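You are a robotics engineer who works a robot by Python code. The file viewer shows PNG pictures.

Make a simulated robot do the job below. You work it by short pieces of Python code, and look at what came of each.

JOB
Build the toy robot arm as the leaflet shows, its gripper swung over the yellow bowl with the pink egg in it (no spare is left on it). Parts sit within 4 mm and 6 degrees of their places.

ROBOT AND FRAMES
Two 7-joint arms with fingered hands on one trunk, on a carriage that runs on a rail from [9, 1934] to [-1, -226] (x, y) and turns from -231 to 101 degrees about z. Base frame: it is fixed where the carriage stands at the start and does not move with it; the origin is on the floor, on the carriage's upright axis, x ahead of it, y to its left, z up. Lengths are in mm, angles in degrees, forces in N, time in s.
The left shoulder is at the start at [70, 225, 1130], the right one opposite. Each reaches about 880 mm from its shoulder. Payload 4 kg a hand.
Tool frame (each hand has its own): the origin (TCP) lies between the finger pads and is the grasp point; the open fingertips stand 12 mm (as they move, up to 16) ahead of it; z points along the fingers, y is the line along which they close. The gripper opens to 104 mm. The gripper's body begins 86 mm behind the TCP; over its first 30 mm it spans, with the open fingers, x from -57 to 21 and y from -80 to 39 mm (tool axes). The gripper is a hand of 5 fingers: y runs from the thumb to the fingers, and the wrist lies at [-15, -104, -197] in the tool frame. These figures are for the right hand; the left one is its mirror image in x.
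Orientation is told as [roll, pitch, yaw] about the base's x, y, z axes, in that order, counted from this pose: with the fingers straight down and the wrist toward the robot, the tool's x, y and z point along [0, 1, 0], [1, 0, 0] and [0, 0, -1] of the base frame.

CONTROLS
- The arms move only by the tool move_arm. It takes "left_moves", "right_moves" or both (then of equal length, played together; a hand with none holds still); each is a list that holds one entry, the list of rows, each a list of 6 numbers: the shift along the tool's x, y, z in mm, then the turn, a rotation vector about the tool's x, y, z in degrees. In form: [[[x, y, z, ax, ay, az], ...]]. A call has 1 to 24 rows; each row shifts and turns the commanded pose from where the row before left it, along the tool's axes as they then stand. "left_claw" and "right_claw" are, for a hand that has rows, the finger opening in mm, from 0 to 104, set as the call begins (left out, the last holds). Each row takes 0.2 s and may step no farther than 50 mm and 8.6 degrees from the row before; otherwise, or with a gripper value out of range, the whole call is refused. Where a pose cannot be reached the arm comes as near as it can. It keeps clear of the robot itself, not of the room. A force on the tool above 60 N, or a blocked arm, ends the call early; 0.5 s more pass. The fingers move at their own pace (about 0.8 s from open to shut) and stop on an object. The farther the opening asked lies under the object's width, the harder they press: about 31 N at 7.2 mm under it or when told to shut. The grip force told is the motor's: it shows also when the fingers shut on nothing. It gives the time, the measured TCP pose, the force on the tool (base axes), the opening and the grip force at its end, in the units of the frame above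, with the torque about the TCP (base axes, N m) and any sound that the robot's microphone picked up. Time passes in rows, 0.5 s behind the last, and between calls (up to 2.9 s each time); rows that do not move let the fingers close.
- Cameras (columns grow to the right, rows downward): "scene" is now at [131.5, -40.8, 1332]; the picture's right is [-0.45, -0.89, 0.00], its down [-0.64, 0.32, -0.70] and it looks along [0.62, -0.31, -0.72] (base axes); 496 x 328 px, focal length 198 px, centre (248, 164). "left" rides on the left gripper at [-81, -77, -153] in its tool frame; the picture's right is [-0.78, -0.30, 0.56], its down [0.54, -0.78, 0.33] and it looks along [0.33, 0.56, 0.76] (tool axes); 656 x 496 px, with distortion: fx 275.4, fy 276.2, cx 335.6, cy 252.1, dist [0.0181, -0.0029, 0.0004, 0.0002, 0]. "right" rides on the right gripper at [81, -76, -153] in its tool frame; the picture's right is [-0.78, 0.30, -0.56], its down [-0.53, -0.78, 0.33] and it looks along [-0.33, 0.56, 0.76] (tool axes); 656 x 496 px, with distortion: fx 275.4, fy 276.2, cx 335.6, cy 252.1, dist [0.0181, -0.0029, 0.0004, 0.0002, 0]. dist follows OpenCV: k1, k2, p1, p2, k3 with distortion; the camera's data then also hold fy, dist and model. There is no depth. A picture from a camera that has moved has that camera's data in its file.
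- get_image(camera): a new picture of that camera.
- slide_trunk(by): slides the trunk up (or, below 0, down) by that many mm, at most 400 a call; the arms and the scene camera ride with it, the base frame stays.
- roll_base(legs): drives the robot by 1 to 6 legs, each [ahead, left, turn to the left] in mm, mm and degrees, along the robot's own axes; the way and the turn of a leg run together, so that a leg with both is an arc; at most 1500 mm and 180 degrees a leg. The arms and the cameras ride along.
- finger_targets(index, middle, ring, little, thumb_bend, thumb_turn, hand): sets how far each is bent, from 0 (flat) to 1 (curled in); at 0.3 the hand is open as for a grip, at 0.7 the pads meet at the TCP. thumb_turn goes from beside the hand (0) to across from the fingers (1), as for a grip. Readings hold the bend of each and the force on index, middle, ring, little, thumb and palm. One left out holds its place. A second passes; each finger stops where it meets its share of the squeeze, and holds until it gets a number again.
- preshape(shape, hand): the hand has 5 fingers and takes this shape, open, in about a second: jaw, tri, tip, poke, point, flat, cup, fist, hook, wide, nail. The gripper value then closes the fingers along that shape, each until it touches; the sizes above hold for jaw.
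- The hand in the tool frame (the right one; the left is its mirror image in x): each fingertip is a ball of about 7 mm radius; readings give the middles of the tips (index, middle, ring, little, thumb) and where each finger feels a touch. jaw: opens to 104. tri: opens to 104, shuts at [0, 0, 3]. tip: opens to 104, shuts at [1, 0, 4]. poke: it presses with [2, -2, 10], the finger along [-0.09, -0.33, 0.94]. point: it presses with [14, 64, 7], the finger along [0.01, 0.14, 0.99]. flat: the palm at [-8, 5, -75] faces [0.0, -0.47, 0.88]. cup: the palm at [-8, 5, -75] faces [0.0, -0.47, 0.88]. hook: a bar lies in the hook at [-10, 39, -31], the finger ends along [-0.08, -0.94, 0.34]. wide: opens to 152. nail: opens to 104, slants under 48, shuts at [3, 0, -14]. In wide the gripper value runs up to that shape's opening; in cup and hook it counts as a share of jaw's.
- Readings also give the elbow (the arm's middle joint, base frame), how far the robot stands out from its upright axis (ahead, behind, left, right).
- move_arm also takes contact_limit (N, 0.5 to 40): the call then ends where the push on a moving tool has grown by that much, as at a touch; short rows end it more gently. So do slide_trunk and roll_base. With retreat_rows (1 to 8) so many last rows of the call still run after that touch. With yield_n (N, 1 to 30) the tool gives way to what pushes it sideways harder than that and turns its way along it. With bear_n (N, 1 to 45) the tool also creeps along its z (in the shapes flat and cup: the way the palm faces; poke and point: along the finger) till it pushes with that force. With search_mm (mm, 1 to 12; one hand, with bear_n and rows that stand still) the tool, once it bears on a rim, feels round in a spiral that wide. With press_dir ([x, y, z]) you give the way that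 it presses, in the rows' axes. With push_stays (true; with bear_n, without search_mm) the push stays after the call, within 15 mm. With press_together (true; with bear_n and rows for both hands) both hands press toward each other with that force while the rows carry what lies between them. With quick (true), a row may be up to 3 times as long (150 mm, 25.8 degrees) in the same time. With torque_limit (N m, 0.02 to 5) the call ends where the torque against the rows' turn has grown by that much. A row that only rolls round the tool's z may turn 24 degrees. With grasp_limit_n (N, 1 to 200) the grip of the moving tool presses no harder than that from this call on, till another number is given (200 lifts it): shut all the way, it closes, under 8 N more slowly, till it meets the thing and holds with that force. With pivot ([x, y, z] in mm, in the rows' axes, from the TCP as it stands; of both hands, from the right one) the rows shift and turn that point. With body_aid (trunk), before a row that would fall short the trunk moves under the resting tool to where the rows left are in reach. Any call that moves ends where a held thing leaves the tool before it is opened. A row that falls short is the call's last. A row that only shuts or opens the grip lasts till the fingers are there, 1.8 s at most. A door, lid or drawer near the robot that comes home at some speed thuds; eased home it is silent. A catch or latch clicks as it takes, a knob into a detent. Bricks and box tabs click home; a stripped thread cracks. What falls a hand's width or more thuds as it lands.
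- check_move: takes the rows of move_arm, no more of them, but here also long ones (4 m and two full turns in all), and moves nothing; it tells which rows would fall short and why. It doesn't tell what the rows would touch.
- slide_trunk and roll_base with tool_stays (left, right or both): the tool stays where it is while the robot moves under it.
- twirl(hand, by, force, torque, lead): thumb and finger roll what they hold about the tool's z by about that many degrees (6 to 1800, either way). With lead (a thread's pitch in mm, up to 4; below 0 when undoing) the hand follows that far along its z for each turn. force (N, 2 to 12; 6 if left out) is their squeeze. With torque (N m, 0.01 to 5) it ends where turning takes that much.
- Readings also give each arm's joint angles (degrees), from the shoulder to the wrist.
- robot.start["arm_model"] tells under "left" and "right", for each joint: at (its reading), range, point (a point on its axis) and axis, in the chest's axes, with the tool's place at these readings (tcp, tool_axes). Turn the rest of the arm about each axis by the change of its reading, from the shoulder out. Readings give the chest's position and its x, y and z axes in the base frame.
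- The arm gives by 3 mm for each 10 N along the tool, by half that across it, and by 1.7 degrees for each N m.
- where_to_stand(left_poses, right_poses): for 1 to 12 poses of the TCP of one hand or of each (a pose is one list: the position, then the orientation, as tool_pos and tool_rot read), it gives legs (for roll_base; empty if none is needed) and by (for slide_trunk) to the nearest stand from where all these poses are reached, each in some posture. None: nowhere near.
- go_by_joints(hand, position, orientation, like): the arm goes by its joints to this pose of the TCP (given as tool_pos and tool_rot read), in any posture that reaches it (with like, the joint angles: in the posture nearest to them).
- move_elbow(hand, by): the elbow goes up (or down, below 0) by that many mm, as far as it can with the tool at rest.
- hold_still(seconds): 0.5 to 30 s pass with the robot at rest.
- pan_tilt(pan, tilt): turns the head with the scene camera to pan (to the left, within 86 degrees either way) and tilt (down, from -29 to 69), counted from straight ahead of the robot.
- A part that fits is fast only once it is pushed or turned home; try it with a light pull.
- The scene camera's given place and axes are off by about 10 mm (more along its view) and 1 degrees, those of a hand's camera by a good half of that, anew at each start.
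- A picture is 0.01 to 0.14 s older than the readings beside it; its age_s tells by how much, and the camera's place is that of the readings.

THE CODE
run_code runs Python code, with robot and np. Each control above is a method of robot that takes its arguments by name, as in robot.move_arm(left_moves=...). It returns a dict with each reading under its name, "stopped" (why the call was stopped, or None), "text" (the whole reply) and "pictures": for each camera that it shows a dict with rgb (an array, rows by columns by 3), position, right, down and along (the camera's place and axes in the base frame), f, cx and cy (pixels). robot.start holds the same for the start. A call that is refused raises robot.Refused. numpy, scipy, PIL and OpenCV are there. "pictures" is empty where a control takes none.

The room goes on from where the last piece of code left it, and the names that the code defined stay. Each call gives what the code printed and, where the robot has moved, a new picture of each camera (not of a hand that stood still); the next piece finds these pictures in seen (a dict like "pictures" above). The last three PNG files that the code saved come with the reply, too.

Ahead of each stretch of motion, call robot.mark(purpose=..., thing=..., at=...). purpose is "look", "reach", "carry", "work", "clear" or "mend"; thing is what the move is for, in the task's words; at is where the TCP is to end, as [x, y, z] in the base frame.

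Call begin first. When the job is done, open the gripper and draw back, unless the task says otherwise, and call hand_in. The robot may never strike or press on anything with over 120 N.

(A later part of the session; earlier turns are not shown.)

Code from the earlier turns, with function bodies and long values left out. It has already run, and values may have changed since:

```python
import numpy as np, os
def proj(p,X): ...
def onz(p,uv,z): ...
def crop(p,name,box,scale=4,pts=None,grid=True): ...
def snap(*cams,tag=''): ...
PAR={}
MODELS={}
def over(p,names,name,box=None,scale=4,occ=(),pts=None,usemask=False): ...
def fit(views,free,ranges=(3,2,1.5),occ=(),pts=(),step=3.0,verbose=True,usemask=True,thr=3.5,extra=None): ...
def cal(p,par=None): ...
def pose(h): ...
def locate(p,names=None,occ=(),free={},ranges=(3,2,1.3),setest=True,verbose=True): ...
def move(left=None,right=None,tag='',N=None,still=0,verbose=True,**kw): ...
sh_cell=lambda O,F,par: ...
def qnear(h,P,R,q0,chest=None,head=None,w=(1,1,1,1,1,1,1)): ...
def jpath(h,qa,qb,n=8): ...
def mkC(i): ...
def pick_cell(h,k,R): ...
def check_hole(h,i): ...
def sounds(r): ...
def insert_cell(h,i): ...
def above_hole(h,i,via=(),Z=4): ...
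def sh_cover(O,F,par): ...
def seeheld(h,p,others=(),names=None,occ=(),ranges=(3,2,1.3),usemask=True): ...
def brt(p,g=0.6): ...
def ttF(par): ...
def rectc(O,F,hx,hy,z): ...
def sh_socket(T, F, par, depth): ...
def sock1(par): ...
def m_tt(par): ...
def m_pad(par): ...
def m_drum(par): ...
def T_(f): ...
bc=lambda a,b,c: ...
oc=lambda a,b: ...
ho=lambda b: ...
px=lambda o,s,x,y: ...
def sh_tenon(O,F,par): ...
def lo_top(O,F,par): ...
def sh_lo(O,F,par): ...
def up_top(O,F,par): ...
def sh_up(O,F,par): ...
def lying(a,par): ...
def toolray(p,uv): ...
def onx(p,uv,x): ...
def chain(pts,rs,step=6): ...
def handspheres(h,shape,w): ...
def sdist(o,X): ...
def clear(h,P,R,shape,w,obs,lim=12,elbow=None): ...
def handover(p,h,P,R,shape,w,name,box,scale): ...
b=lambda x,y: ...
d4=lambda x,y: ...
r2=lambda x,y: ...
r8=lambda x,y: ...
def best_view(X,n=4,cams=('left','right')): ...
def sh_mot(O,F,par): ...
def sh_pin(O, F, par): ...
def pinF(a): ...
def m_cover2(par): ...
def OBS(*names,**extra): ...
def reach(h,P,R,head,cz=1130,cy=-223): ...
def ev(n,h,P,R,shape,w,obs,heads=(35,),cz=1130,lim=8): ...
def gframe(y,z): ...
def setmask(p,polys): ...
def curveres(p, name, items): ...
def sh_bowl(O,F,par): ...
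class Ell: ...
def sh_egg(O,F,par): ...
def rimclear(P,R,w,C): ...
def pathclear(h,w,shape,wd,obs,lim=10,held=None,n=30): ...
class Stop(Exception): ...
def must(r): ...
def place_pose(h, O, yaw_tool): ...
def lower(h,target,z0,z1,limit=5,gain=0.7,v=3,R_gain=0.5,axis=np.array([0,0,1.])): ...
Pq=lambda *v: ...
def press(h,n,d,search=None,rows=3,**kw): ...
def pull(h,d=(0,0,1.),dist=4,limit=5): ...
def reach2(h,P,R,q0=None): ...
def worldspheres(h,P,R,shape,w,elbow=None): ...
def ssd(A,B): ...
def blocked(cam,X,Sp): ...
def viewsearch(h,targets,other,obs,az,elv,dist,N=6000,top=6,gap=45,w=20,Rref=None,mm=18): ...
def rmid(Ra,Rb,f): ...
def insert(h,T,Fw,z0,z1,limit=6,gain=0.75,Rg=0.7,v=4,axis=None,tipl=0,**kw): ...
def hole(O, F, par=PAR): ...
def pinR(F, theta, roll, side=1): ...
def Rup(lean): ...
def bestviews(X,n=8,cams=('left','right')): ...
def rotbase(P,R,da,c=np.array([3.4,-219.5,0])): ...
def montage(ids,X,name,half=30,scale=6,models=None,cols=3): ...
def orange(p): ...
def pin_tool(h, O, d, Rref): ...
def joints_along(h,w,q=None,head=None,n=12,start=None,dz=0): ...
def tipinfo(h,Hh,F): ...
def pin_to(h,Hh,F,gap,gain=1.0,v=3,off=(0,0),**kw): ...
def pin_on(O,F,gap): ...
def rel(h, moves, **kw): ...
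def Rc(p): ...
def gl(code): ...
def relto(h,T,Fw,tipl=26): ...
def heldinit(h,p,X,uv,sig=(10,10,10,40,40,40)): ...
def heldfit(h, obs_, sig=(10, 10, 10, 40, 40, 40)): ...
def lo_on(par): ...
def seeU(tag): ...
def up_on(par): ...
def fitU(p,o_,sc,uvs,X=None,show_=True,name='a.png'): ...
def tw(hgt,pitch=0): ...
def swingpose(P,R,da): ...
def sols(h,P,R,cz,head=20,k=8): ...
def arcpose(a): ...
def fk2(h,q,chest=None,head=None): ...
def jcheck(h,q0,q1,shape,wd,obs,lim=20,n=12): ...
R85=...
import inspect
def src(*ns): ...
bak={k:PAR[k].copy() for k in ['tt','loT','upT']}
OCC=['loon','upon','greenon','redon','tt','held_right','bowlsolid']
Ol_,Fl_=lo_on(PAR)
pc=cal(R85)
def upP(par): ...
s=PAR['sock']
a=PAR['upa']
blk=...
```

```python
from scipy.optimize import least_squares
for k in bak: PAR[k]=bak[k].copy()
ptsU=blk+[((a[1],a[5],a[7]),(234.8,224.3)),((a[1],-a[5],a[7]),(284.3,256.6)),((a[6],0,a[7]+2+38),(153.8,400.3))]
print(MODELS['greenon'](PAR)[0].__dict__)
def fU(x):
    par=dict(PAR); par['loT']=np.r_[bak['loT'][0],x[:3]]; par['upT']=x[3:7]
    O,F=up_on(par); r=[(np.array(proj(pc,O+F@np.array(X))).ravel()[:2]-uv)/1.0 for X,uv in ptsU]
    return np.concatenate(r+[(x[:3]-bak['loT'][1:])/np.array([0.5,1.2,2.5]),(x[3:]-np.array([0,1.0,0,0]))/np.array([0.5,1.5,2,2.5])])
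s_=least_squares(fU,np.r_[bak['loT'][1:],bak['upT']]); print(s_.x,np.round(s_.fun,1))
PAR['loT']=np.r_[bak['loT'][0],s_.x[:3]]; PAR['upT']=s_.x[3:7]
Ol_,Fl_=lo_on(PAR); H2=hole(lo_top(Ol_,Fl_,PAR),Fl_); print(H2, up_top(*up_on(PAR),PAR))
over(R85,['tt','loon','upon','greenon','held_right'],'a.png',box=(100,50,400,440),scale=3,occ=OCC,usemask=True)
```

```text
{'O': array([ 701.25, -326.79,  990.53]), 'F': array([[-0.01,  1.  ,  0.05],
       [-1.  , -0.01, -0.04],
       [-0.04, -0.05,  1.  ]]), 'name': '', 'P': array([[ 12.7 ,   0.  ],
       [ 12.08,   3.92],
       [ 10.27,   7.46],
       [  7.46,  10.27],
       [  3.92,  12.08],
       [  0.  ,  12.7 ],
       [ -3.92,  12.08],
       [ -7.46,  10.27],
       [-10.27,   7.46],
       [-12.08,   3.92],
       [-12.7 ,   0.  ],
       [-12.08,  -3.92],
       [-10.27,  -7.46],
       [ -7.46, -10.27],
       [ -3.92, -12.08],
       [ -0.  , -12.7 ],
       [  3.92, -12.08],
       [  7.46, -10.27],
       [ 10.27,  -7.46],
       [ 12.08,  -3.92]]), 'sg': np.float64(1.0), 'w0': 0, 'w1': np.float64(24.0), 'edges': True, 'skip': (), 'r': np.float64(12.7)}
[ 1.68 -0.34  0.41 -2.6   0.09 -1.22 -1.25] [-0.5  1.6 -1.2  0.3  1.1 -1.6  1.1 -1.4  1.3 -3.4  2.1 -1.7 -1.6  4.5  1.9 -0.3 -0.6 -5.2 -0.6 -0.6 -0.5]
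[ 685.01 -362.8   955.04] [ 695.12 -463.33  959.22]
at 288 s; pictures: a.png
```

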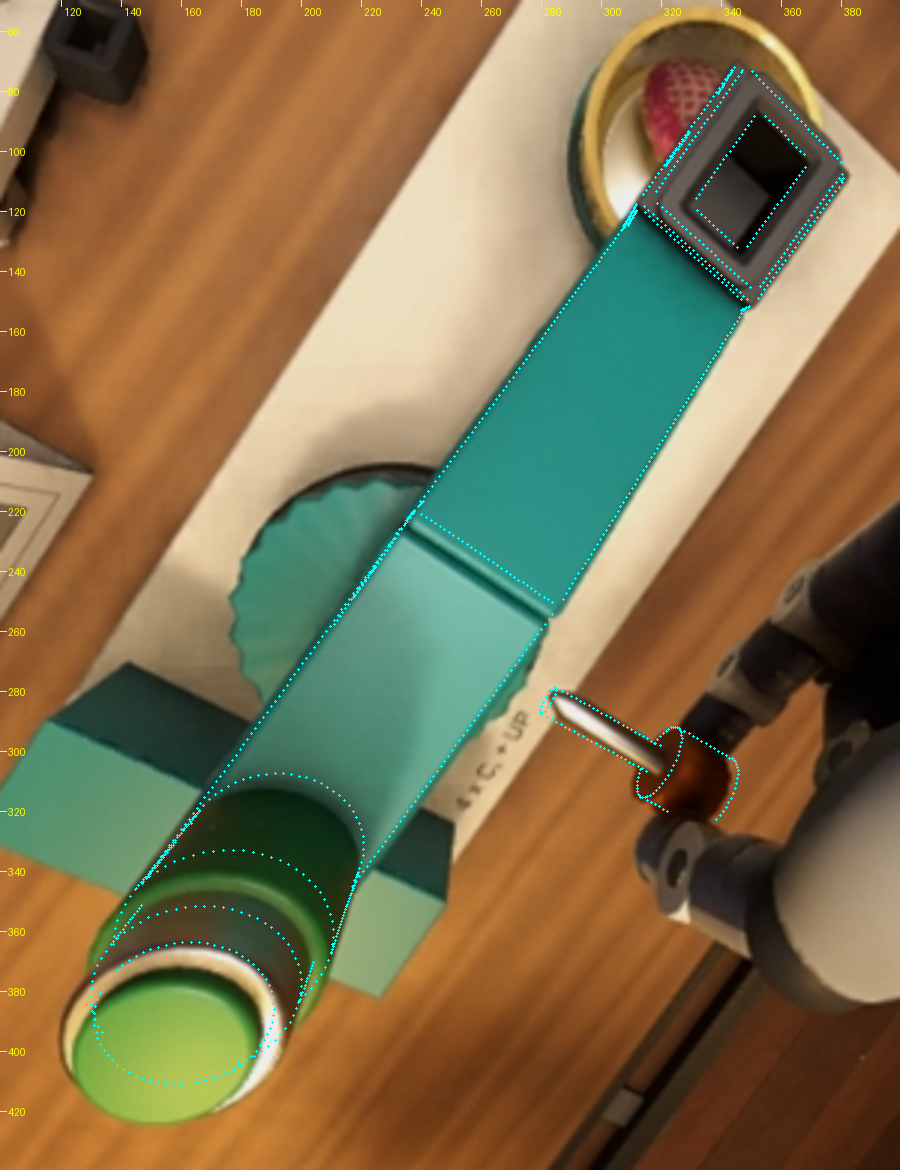

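```python
O,F=up_on(PAR)
g=MODELS['greenon'](PAR)[0]; print(F.T@(g.O-O))
for pr in MODELS['upon'](PAR):
    d=pr.__dict__
    print(type(pr).__name__, np.round(F.T@(d['O']-O),2) if 'O' in d else '', np.round(d['P'],1).tolist() if 'P' in d and len(d['P'])<10 else '', d.get('w0'),d.get('w1'))
```

```text
[-35.85  -0.    20.19]
Prism [0. 0. 0.] [[-51.1, -13.2], [20.7, -13.2], [20.7, 13.2], [-51.1, 13.2]] 0 19.18826215054647
Prism [0. 0. 0.] [[20.7, 0.0], [85.5, -30.1], [85.5, -10.9], [20.7, 19.2]] -13.177056036967405 13.177056036967405
Cyl [-35.85  -0.    19.19]  0 1.0
Cyl [-35.85  -0.    19.19]  1 10.630294096628624
Prism [0. 0. 0.] [[-5.6, 0.0], [-5.6, -23.8], [-3.8, -26.0], [3.8, -26.0], [5.6, -23.8], [5.6, 0.0]] -9.822641676629248 9.822641676629248
Curve   None None
Curve   None None
Prism [100.2  -0.   -4.2] [[-14.7, -13.7], [14.7, -13.7], [14.7, 13.7], [-14.7, 13.7]] -30.029719538355746 -4.0
Prism [100.2  -0.   -4.2] [[-13.9, -12.2], [13.9, -12.2], [13.9, 12.2], [-13.9, 12.2]] -4.0 0
Curve   None None
Curve   None None
Curve   None None
at 288 s; pictures: none, as the robot has not moved
```

```python
for k in bak: PAR[k]=bak[k].copy()
ptsU=blk+[((a[1],a[5],a[2]),(234.8,224.3)),((a[1],-a[5],a[2]),(284.3,256.6)),((a[6],0,a[2]+1+38),(153.8,400.3))]
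s_=least_squares(fU,np.r_[bak['loT'][1:],bak['upT']],loss='soft_l1'); print(s_.x,np.round(s_.fun,1))
PAR['loT']=np.r_[bak['loT'][0],s_.x[:3]]; PAR['upT']=s_.x[3:7]
Ol_,Fl_=lo_on(PAR); H2=hole(lo_top(Ol_,Fl_,PAR),Fl_); print(H2, up_top(*up_on(PAR),PAR))
over(R85,['tt','loon','upon','greenon','held_right'],'a.png',box=(100,50,400,440),scale=3,occ=OCC,usemask=True)
# held pin: tip, root of the shaft, rear of the head
heldfit('right',[(R85,[(0,0,35),(0,0,7.5),(0,0,20)],[(283.0,281.3),(319.6,304.6),(302.7,293.6)],0.7)],sig=(1,1,1,3,3,3))
tipinfo('right',H2,Fl_)
over(brt(R85,0.6),['held_right'],'c.png',box=(265,260,365,340),scale=11,occ=[])
```

```text
[ 0.69 -0.27  0.47  0.14  0.44 -1.35 -1.14] [-0.5  0.6 -0.   0.3  1.3 -0.2  0.1 -0.7 -0.6 -0.2 -0.7  0.4  0.5 -0.1 -0.  -0.2 -0.6  0.3 -0.4 -0.7 -0.5]
[ 684.95 -361.1   955.75] [ 695.44 -461.63  963.79]
[-0.01 -0.57  0.02 -0.03 -0.13  2.5 ] [ 0.   0.3 -0.7 -1.5  0.7  0.3]
tip-hole [  1.48 -13.98   0.41] dir [ 0.13 -1.47] head [  1.4  -48.97   1.3 ]
at 288 s; pictures: a.png, c.png
```

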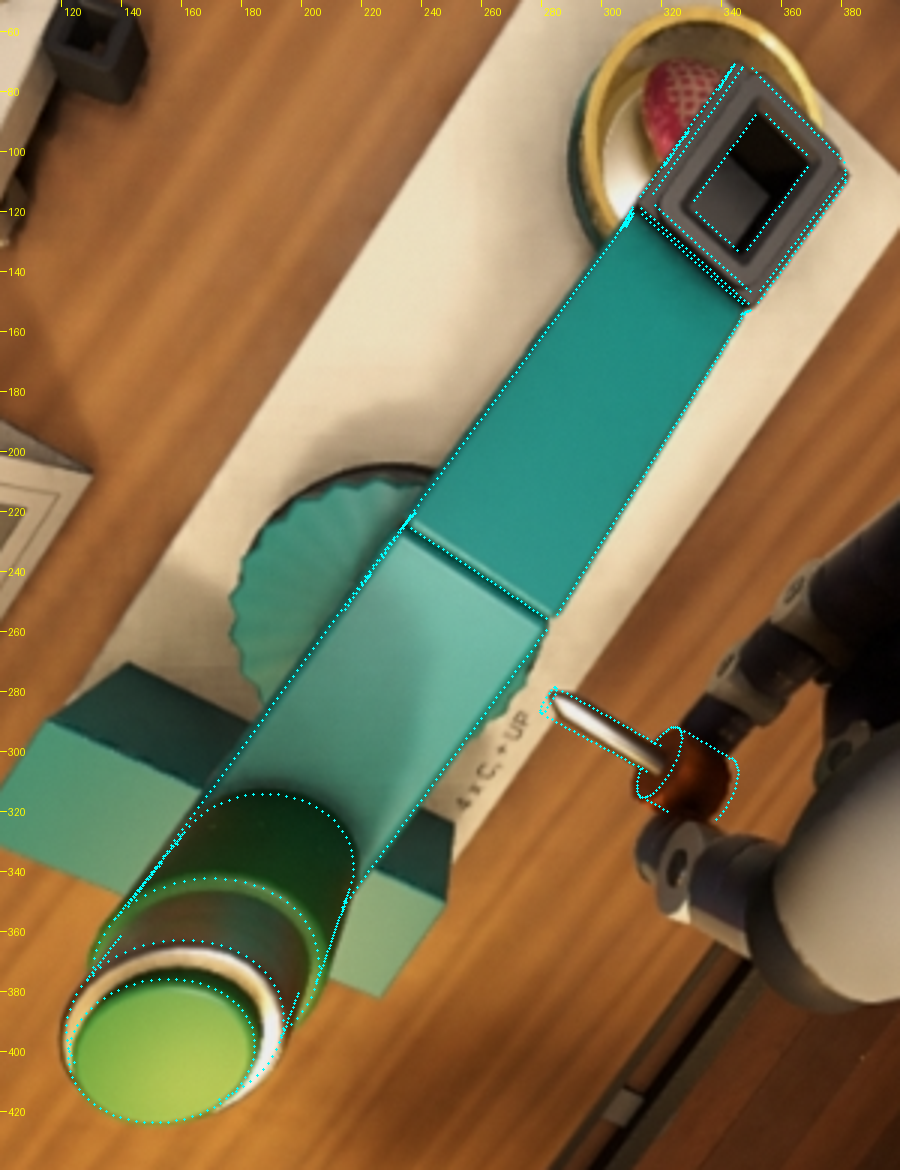

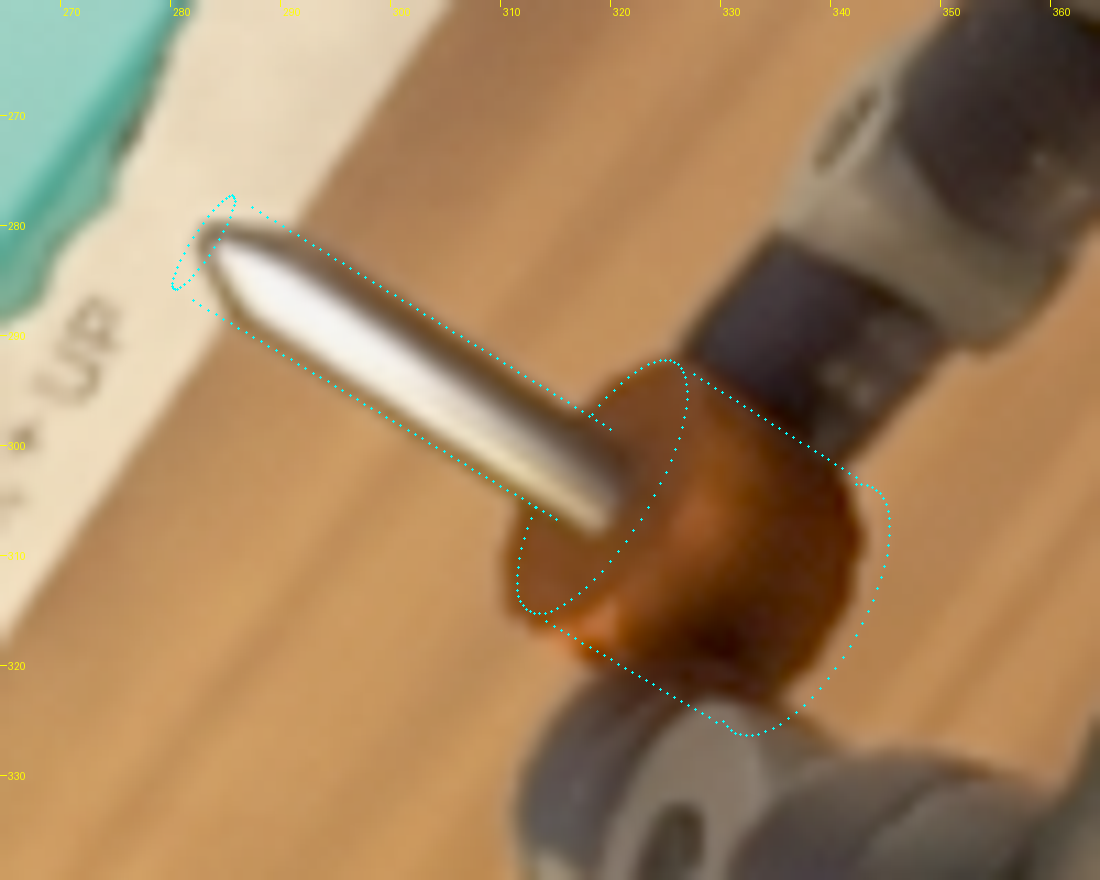

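```python
robot.mark(purpose='carry',thing='pin 2',at=[float(x) for x in H2-Fl_[:,1]*18])
must(pin_to('right',H2,Fl_,3,gain=0.9,v=3))
tipinfo('right',H2,Fl_)
R86=snap('right',tag='gap3')
locate(R86,['plate','leaf','cover2','drum'],occ=OCC)
tipinfo('right',H2,Fl_)
over(R86,['loon','upon','greenon','held_right'],'a.png',box=(200,180,400,380),scale=5,occ=OCC)
```

```text
t 288.8 stopped: None chest [-1.0, -221.9, 1225.1] [-3.5, -222.8, 19.9]
right [645.3, -363.0, 957.4] [2.2, 40.8, -89.4] F [0.3, 0.5, -0.4] M [0.01, -0.03, 0.01] w 12.4 gf 12.2 tip ff [11.3, 0.0, 0.0, 0.1, 11.4, 0.1] 
   q [47.8, 56.0, -38.6, 92.8, 69.5, -100.7, 134.7] el [385.9, -616.9, 1102.7]
tip-hole [-0.06 -2.29 -0.35] dir [ 0. -0.] head [ -0.06 -37.29  -0.35]
rms [(119, 182, 0.34)]
  i_119 [ 0.06  0.59 -0.49  0.1   0.   -0.12] +- [0.34 0.31 0.16 0.05 0.05 0.05]
  tool [ 646.94 -364.72  956.44] [  2.4   40.59 -89.18] | minus est [ 2.7  -1.41 -1.55] | minus reading [ 1.64 -1.72 -0.96]
tip-hole [ 1.32  0.45 -1.75] dir [-0.02  0.21] head [  1.34 -34.55  -1.88]
at 289 s; pictures: scene, right, a.png
```

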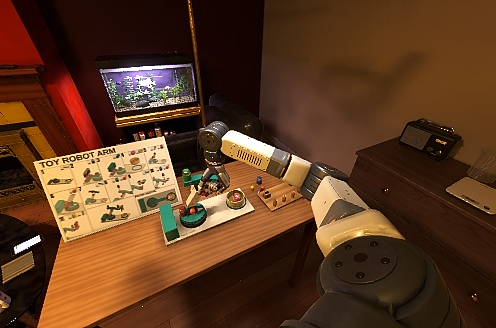

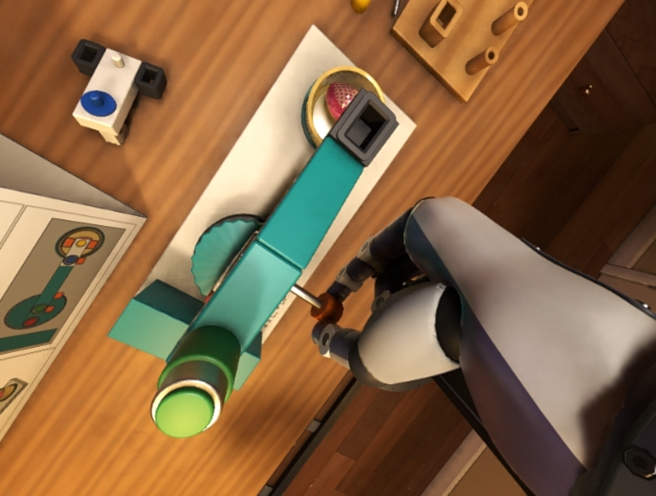

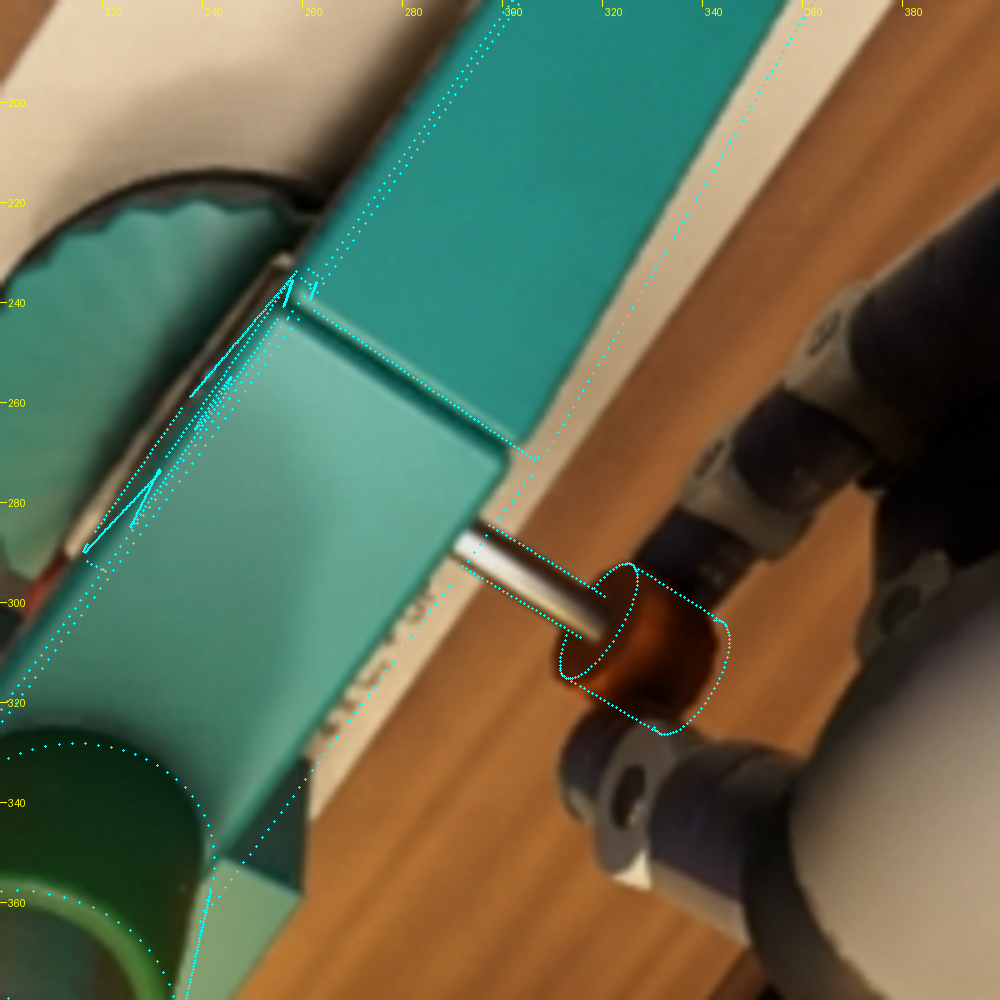

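```python
over(R86,['plate','leaf','cover2','drum','upon','greenon','tt'],'a.png',box=(0,0,480,450),scale=2.5,occ=OCC,usemask=True)
print(R86['position'],cal(R86)['position'],R85['position'],cal(R85)['position'],R86['age_s'],R85['age_s'],R85['P'],R86['P'])
```

```text
[ 722.1 -407.5 1124.1] [ 720.77 -407.33 1116.13] [ 712.6 -408.3 1127.1] [ 710.95 -408.37 1116.91] 0.076 0.081 [ 632.3 -363.4  960.3] [ 645.3 -363.   957.4]
at 289 s; pictures: a.png
```

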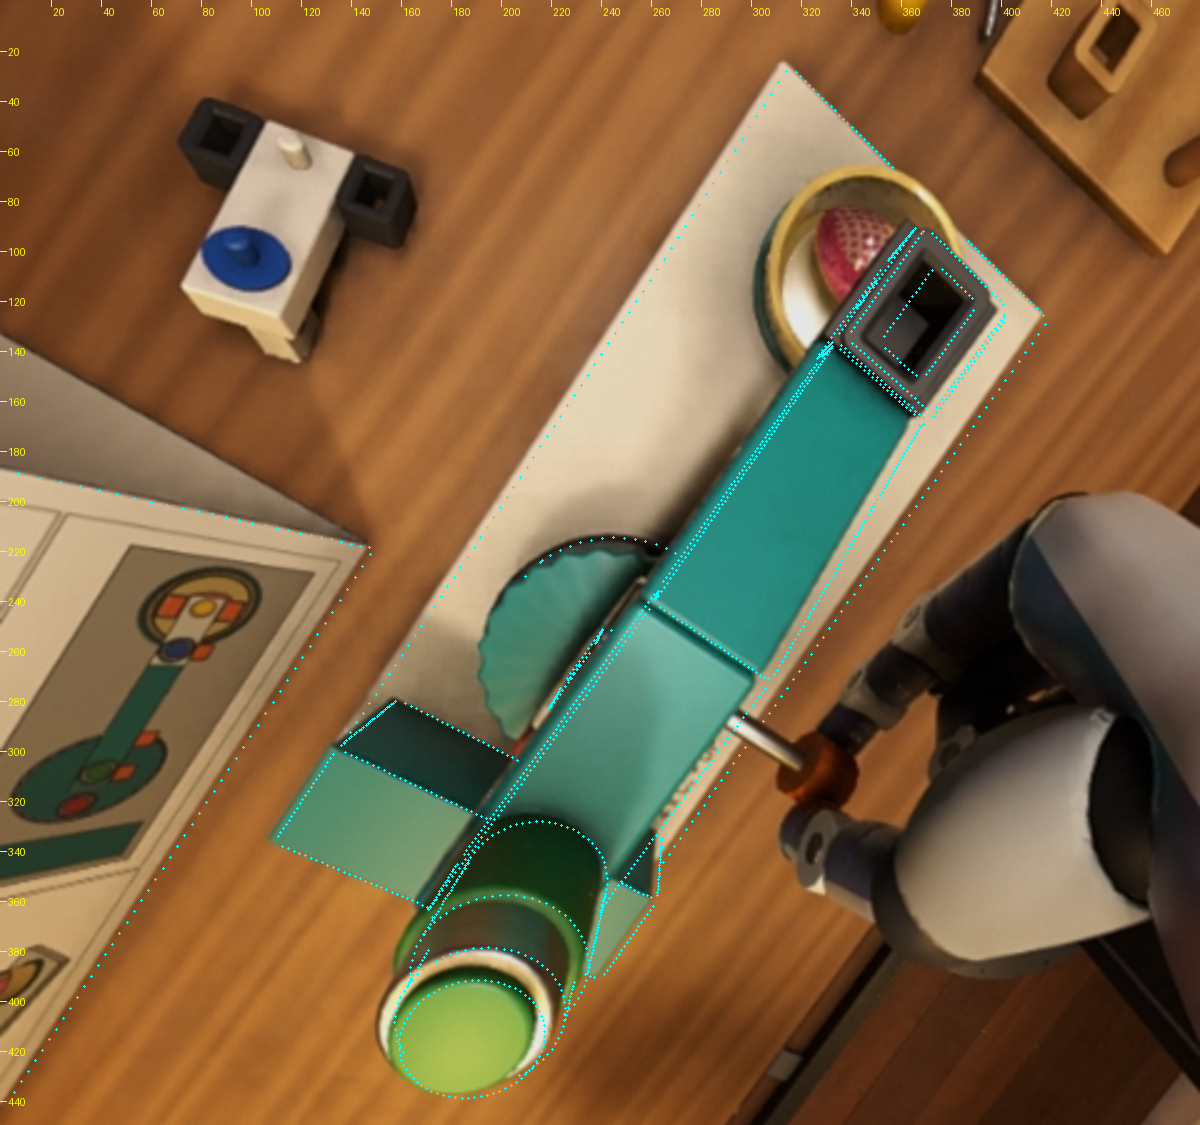

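```python
R86['mask']=R85['mask']
PAR['i_119']=PAR['i_117'].copy()
locate(R86,['plate','leaf','cover2','drum'],occ=OCC,ranges=(6,4,3,2,1.3))
tipinfo('right',H2,Fl_)
over(R86,['plate','leaf','cover2','drum','upon','greenon','tt','held_right'],'a.png',box=(0,0,480,450),scale=2.5,occ=OCC,usemask=True)
```

```text
rms [(119, 370, 0.29)]
  i_119 [ 1.61  1.03 -0.3  -0.15  0.17  0.03] +- [0.27 0.27 0.14 0.04 0.04 0.03]
  tool [ 644.74 -364.85  957.11] [  2.02  40.65 -89.59] | minus est [-2.2  -0.13  0.67] | minus reading [-0.56 -1.85 -0.29]
tip-hole [ 1.59 -1.76 -1.28] dir [ 0.14 -0.08] head [  1.5  -36.76  -1.23]
at 289 s; pictures: a.png
```

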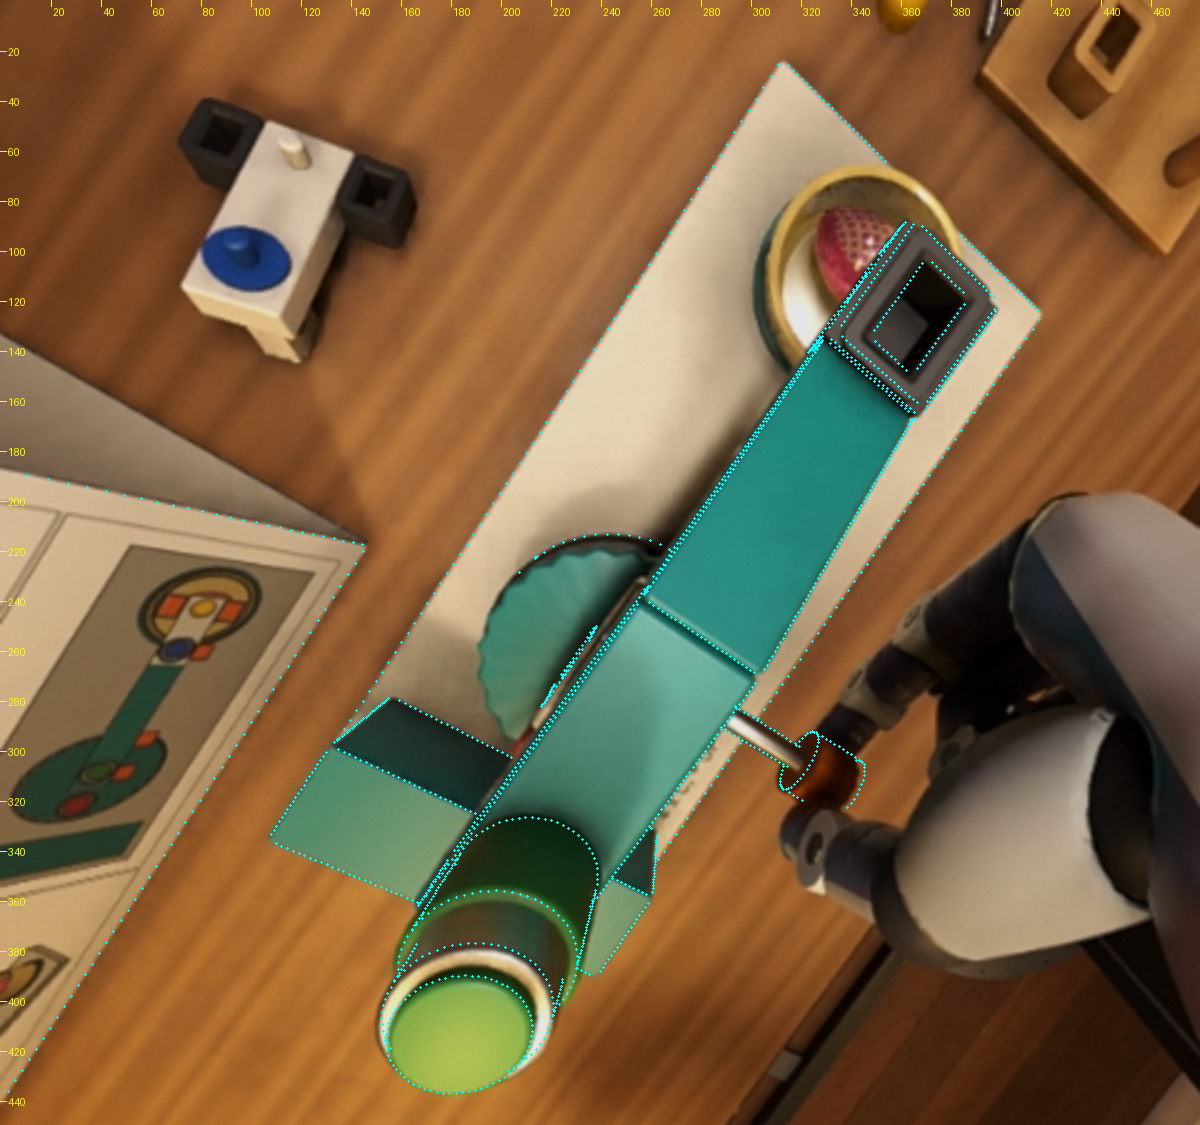

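```python
robot.mark(purpose='work',thing='pin 2',at=[float(x) for x in H2-Fl_[:,1]*18])
Rr_=pose('right')[1]
def pinat(Hh,F,depth,off=(0,0),h='right'):
    return pin_tool(h,Hh+F@np.array([off[0],depth-35,off[1]]),F[:,1],pose(h)[1])
off=(0.3,-0.15)
r=move(right=[(*pinat(H2,Fl_,-1.0,off),1.0,0),(*pinat(H2,Fl_,19,off),1.3)],contact_limit=2.5)
tipinfo('right',H2,Fl_)
R87=snap('right',tag='in2'); R87['mask']=R85['mask']
locate(R87,['plate','leaf','cover2','drum'],occ=OCC,ranges=(6,4,3,2,1.3))
tipinfo('right',H2,Fl_)
over(R87,['plate','upon','greenon','tt','held_right'],'a.png',box=(150,60,480,450),scale=3,occ=OCC,usemask=True)
```

```text
>> ["stopped in row 14 (right hand): the force on the tool changed by as much as was asked; the commanded pose now lies on the row's line, as far along as the tool got"]
  (off target by [-9.42  1.29  1.8 ] 0.2 )
t 292.2 stopped: stopped in row 14 (right hand): the force on the tool changed by as much as was asked; the commanded pose now lies on the row's line, as far along as the tool got chest [-1.2, -222.0, 1225.1] [-3.5, -222.8, 19.9]
right [656.1, -362.7, 959.9] [2.3, 40.8, -89.4] F [-0.6, -0.6, 0.3] M [0.02, -0.02, -0.01] w 12.0 gf 12.4 tip ff [10.9, 0.0, 0.0, 0.0, 10.6, 0.0] 
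   q [49.4, 54.5, -39.0, 89.8, 68.5, -101.0, 133.1] el [390.3, -609.3, 1103.5]
tip-hole [-0.78  9.56  1.69] dir [0.13 0.13] head [ -0.87 -25.44   1.61]
rms [(120, 336, 0.27)]
  i_120 [ 0.76  0.7   0.55 -0.03  0.09  0.18] +- [0.29 0.28 0.14 0.04 0.05 0.03]
  tool [ 657.23 -363.89  958.51] [  2.1   40.58 -89.6 ] | minus est [ 1.13 -1.19 -1.39] | minus reading [ 1.13 -1.19 -1.39]
tip-hole [ 0.46 10.72  0.21] dir [ 0.21 -0.01] head [  0.33 -24.28   0.22]
at 292 s; pictures: scene, right, a.png
```

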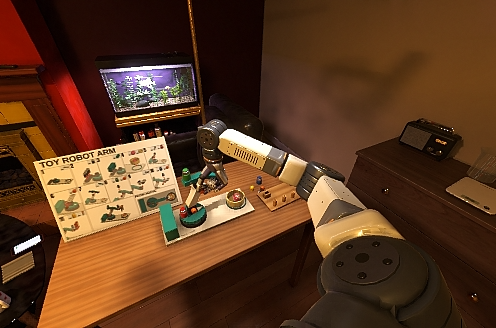

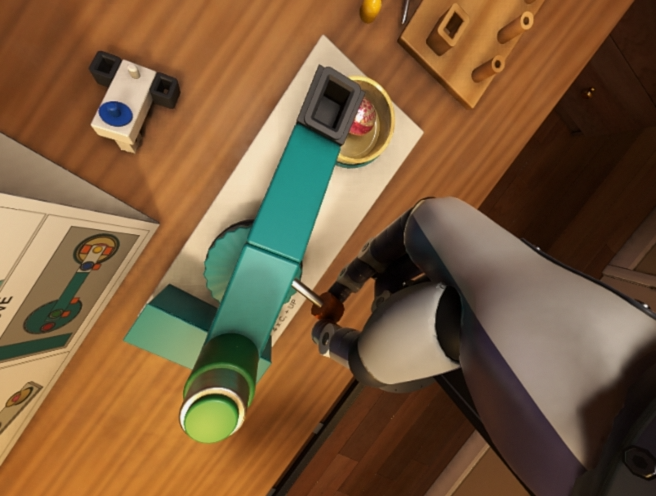

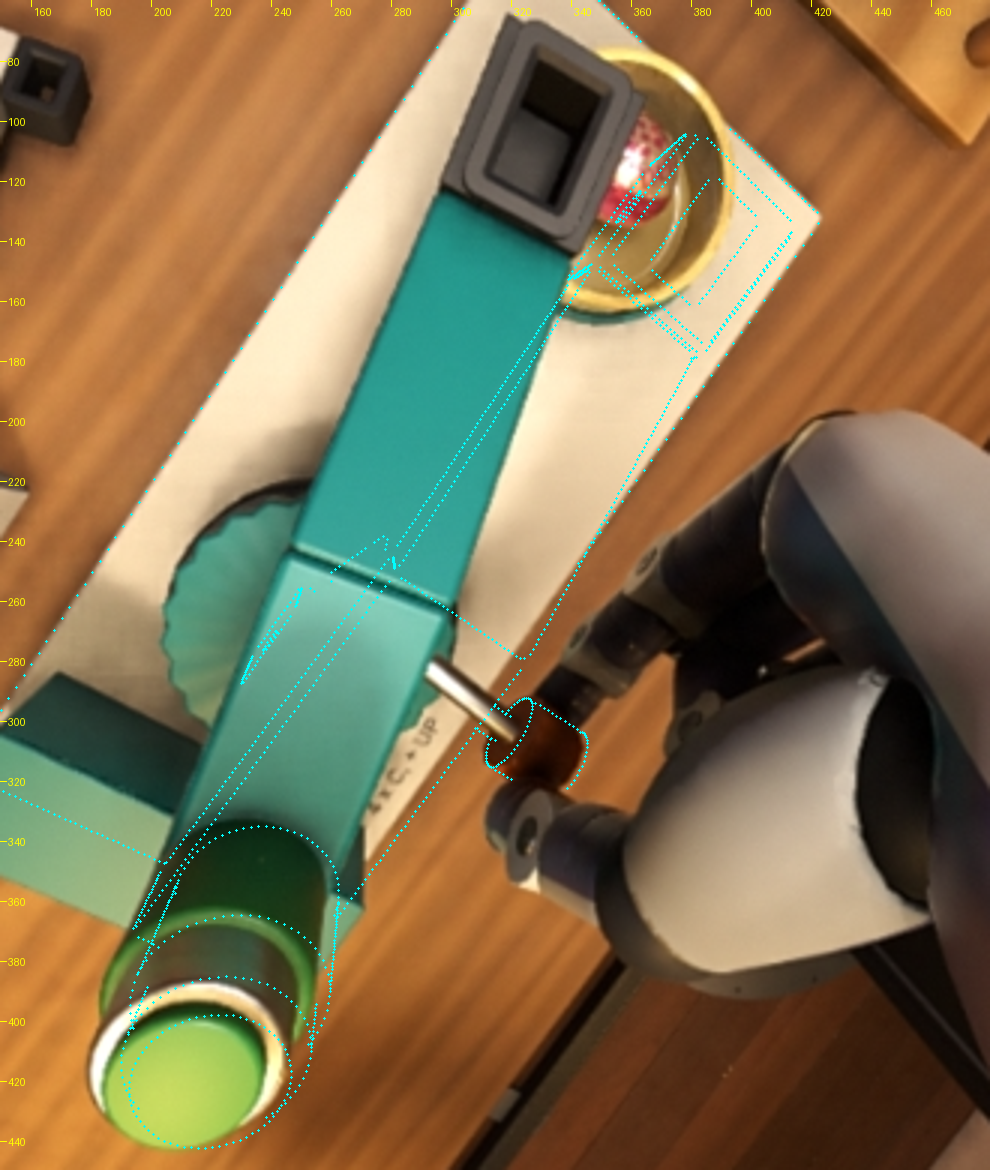

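```python
S87=snap('scene',tag='miss2')
over(brt(R87,0.6),['held_right'],'c.png',box=(265,255,365,340),scale=11,occ=[])
over(brt(R87,0.6),[],'a.png',box=(285,55,385,155),scale=9,occ=[]) if False else crop(brt(R87,0.6),'a.png',(285,55,385,155),9)
crop(brt(S87,0.7),'b.png',(175,160,245,230),14)
```

```text
at 292 s; pictures: c.png, a.png, b.png
```

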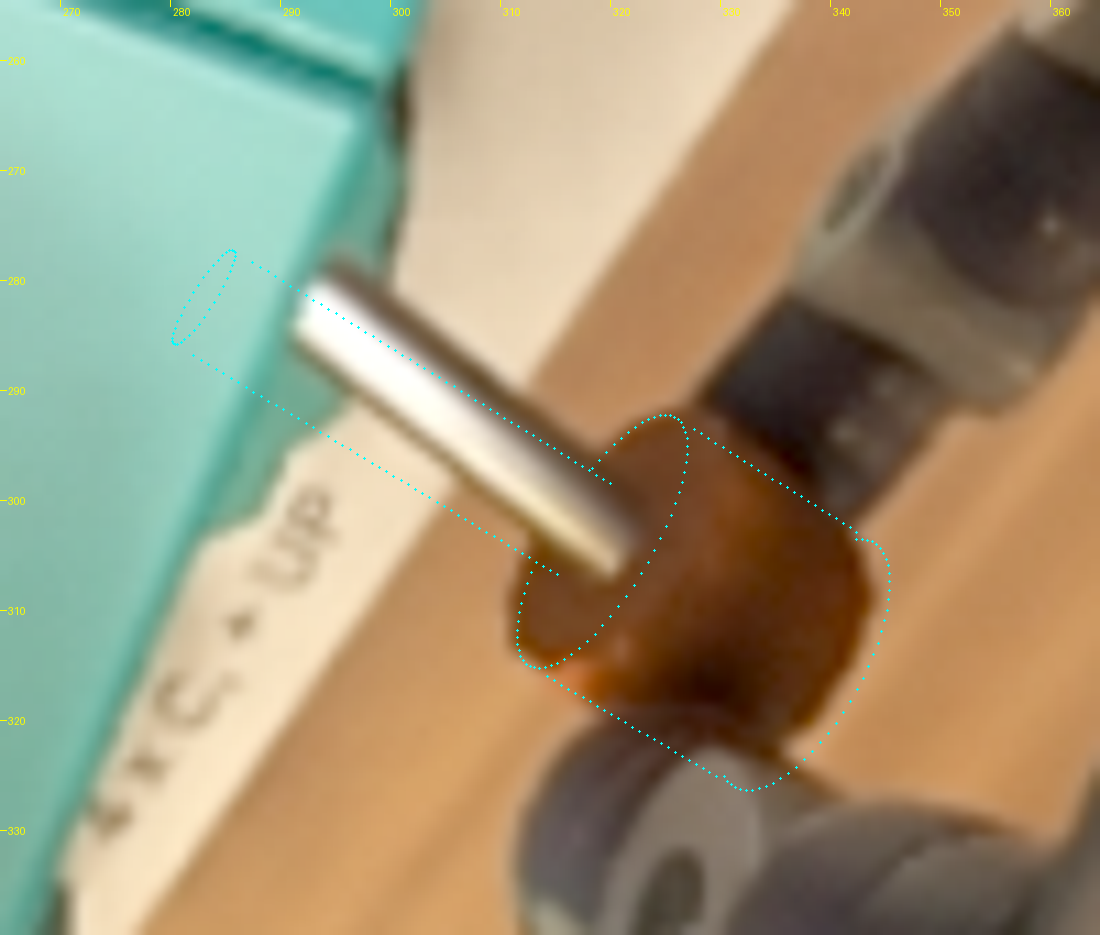

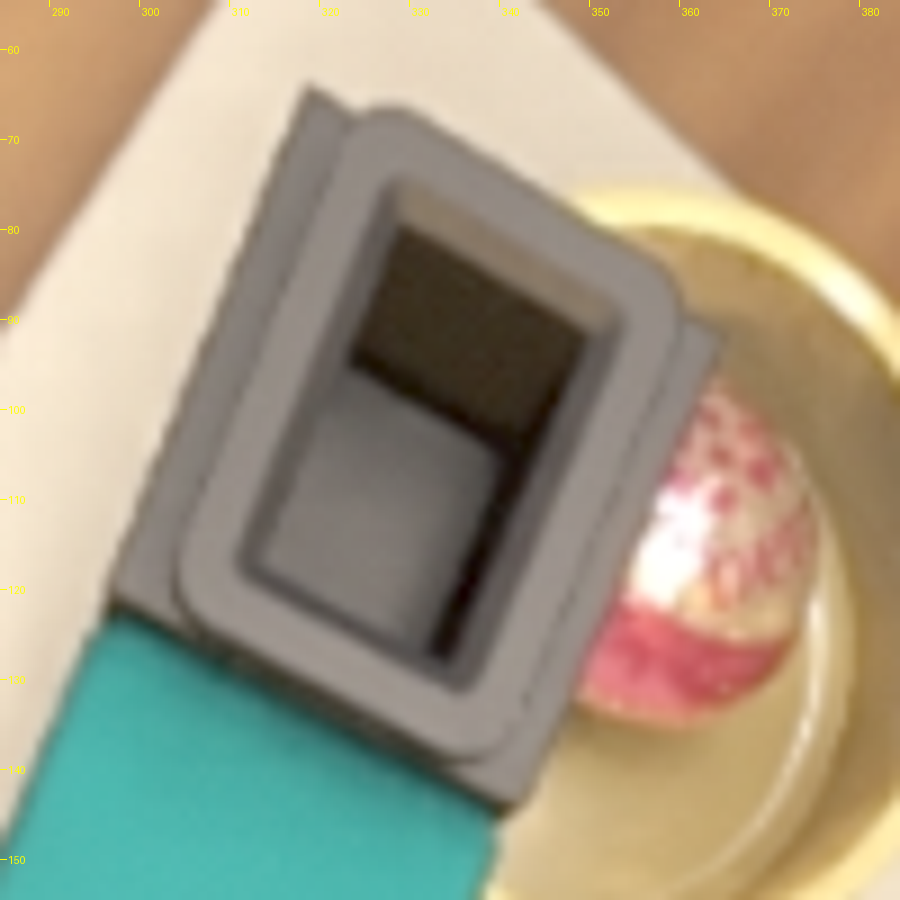

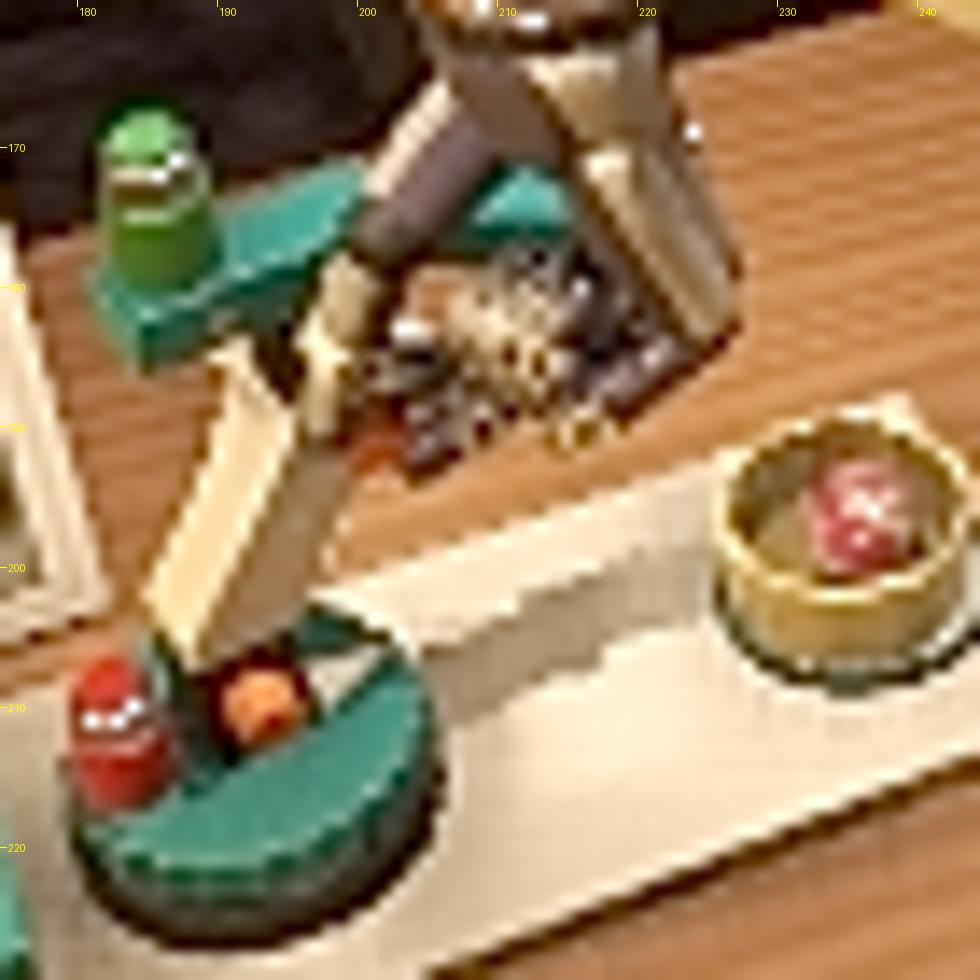

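```python
def fitlinks(p,uvs,names,tt0=None,ttsig=10,prior=None):
    s=PAR['sock']; a=PAR['upa']; pc=cal(p)
    LP=dict(fp=(a[3]+s[0],s[1],a[8]-4),fm=(a[3]+s[0],-s[1],a[8]-4),rm=(a[3]-s[0],-s[1],a[8]-4),rp=(a[3]-s[0],s[1],a[8]-4),kp=(a[1],a[5],a[2]),km=(a[1],-a[5],a[2]),g=(a[6],0,a[2]+39))
    t0=PAR['tt'][0] if tt0 is None else tt0
    def f(x):
        par=dict(PAR); par['loT']=np.r_[PAR['loT'][0],x[:3]]; par['upT']=x[3:7]; par['tt']=x[7:8]
        O,F=up_on(par); r=[(np.array(proj(pc,O+F@np.array(LP[n]))).ravel()[:2]-uv)/1.0 for n,uv in zip(names,uvs)]
        return np.concatenate(r+[(x[:3]-np.array([0.7,0,0]))/np.array([0.5,1.2,2.5]),(x[3:7]-np.array([0,1.0,0,0]))/np.array([0.5,1.5,2,2.5]),[(x[7]-t0)/ttsig]])
    s_=least_squares(f,np.r_[PAR['loT'][1:],PAR['upT'],t0],loss='soft_l1'); print(s_.x,np.round(s_.fun,1))
    PAR['loT']=np.r_[PAR['loT'][0],s_.x[:3]]; PAR['upT']=s_.x[3:7]; PAR['tt']=s_.x[7:8]
before={k:PAR[k].copy() for k in ['tt','loT','upT','held_right']}
fitlinks(R87,[(318.7,63.7),(365,92),(341.5,145),(296,121.5),(246.5,243),(300.3,263.5),(211,420)],['fp','fm','rm','rp','kp','km','g'],tt0=-85,ttsig=3)
Ol_,Fl_=lo_on(PAR); H2=hole(lo_top(Ol_,Fl_,PAR),Fl_); print(H2, up_top(*up_on(PAR),PAR))
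over(R87,['upon','greenon','tt','held_right'],'a.png',box=(150,50,400,450),scale=3,occ=OCC,usemask=True,pts=[np.array(proj(cal(R87),H2)).ravel()[:2]])
from PIL import Image
ims=[Image.fromarray(brt(p,0.5)['rgb'][270:335,275:355]).resize((640,520),Image.BICUBIC) for p in (R85,R87)]
im=Image.new('RGB',(1280,520)); im.paste(ims[0],(0,0)); im.paste(ims[1],(640,0)); im.save('b.png')
tipinfo('right',H2,Fl_); print(proj(cal(R87),H2))
```

```text
[  0.48  -1.25   2.16  -0.26   0.52  -0.79   0.44 -81.19] [-0.4  0.7 -0.1  0.1  1.3 -0.2  0.3 -1.  -0.  -0.3 -0.4 -0.5  0.1  0.7 -0.4 -1.   0.9 -0.5 -0.3 -0.4  0.2  1.3]
[ 695.39 -362.37  956.12] [ 729.06 -458.06  963.74]
tip-hole [-0.59  0.4  -0.21] dir [11.96  1.04] head [ -7.89 -33.82  -0.85]
[[284.04 280.99]]
at 292 s; pictures: a.png, b.png
```

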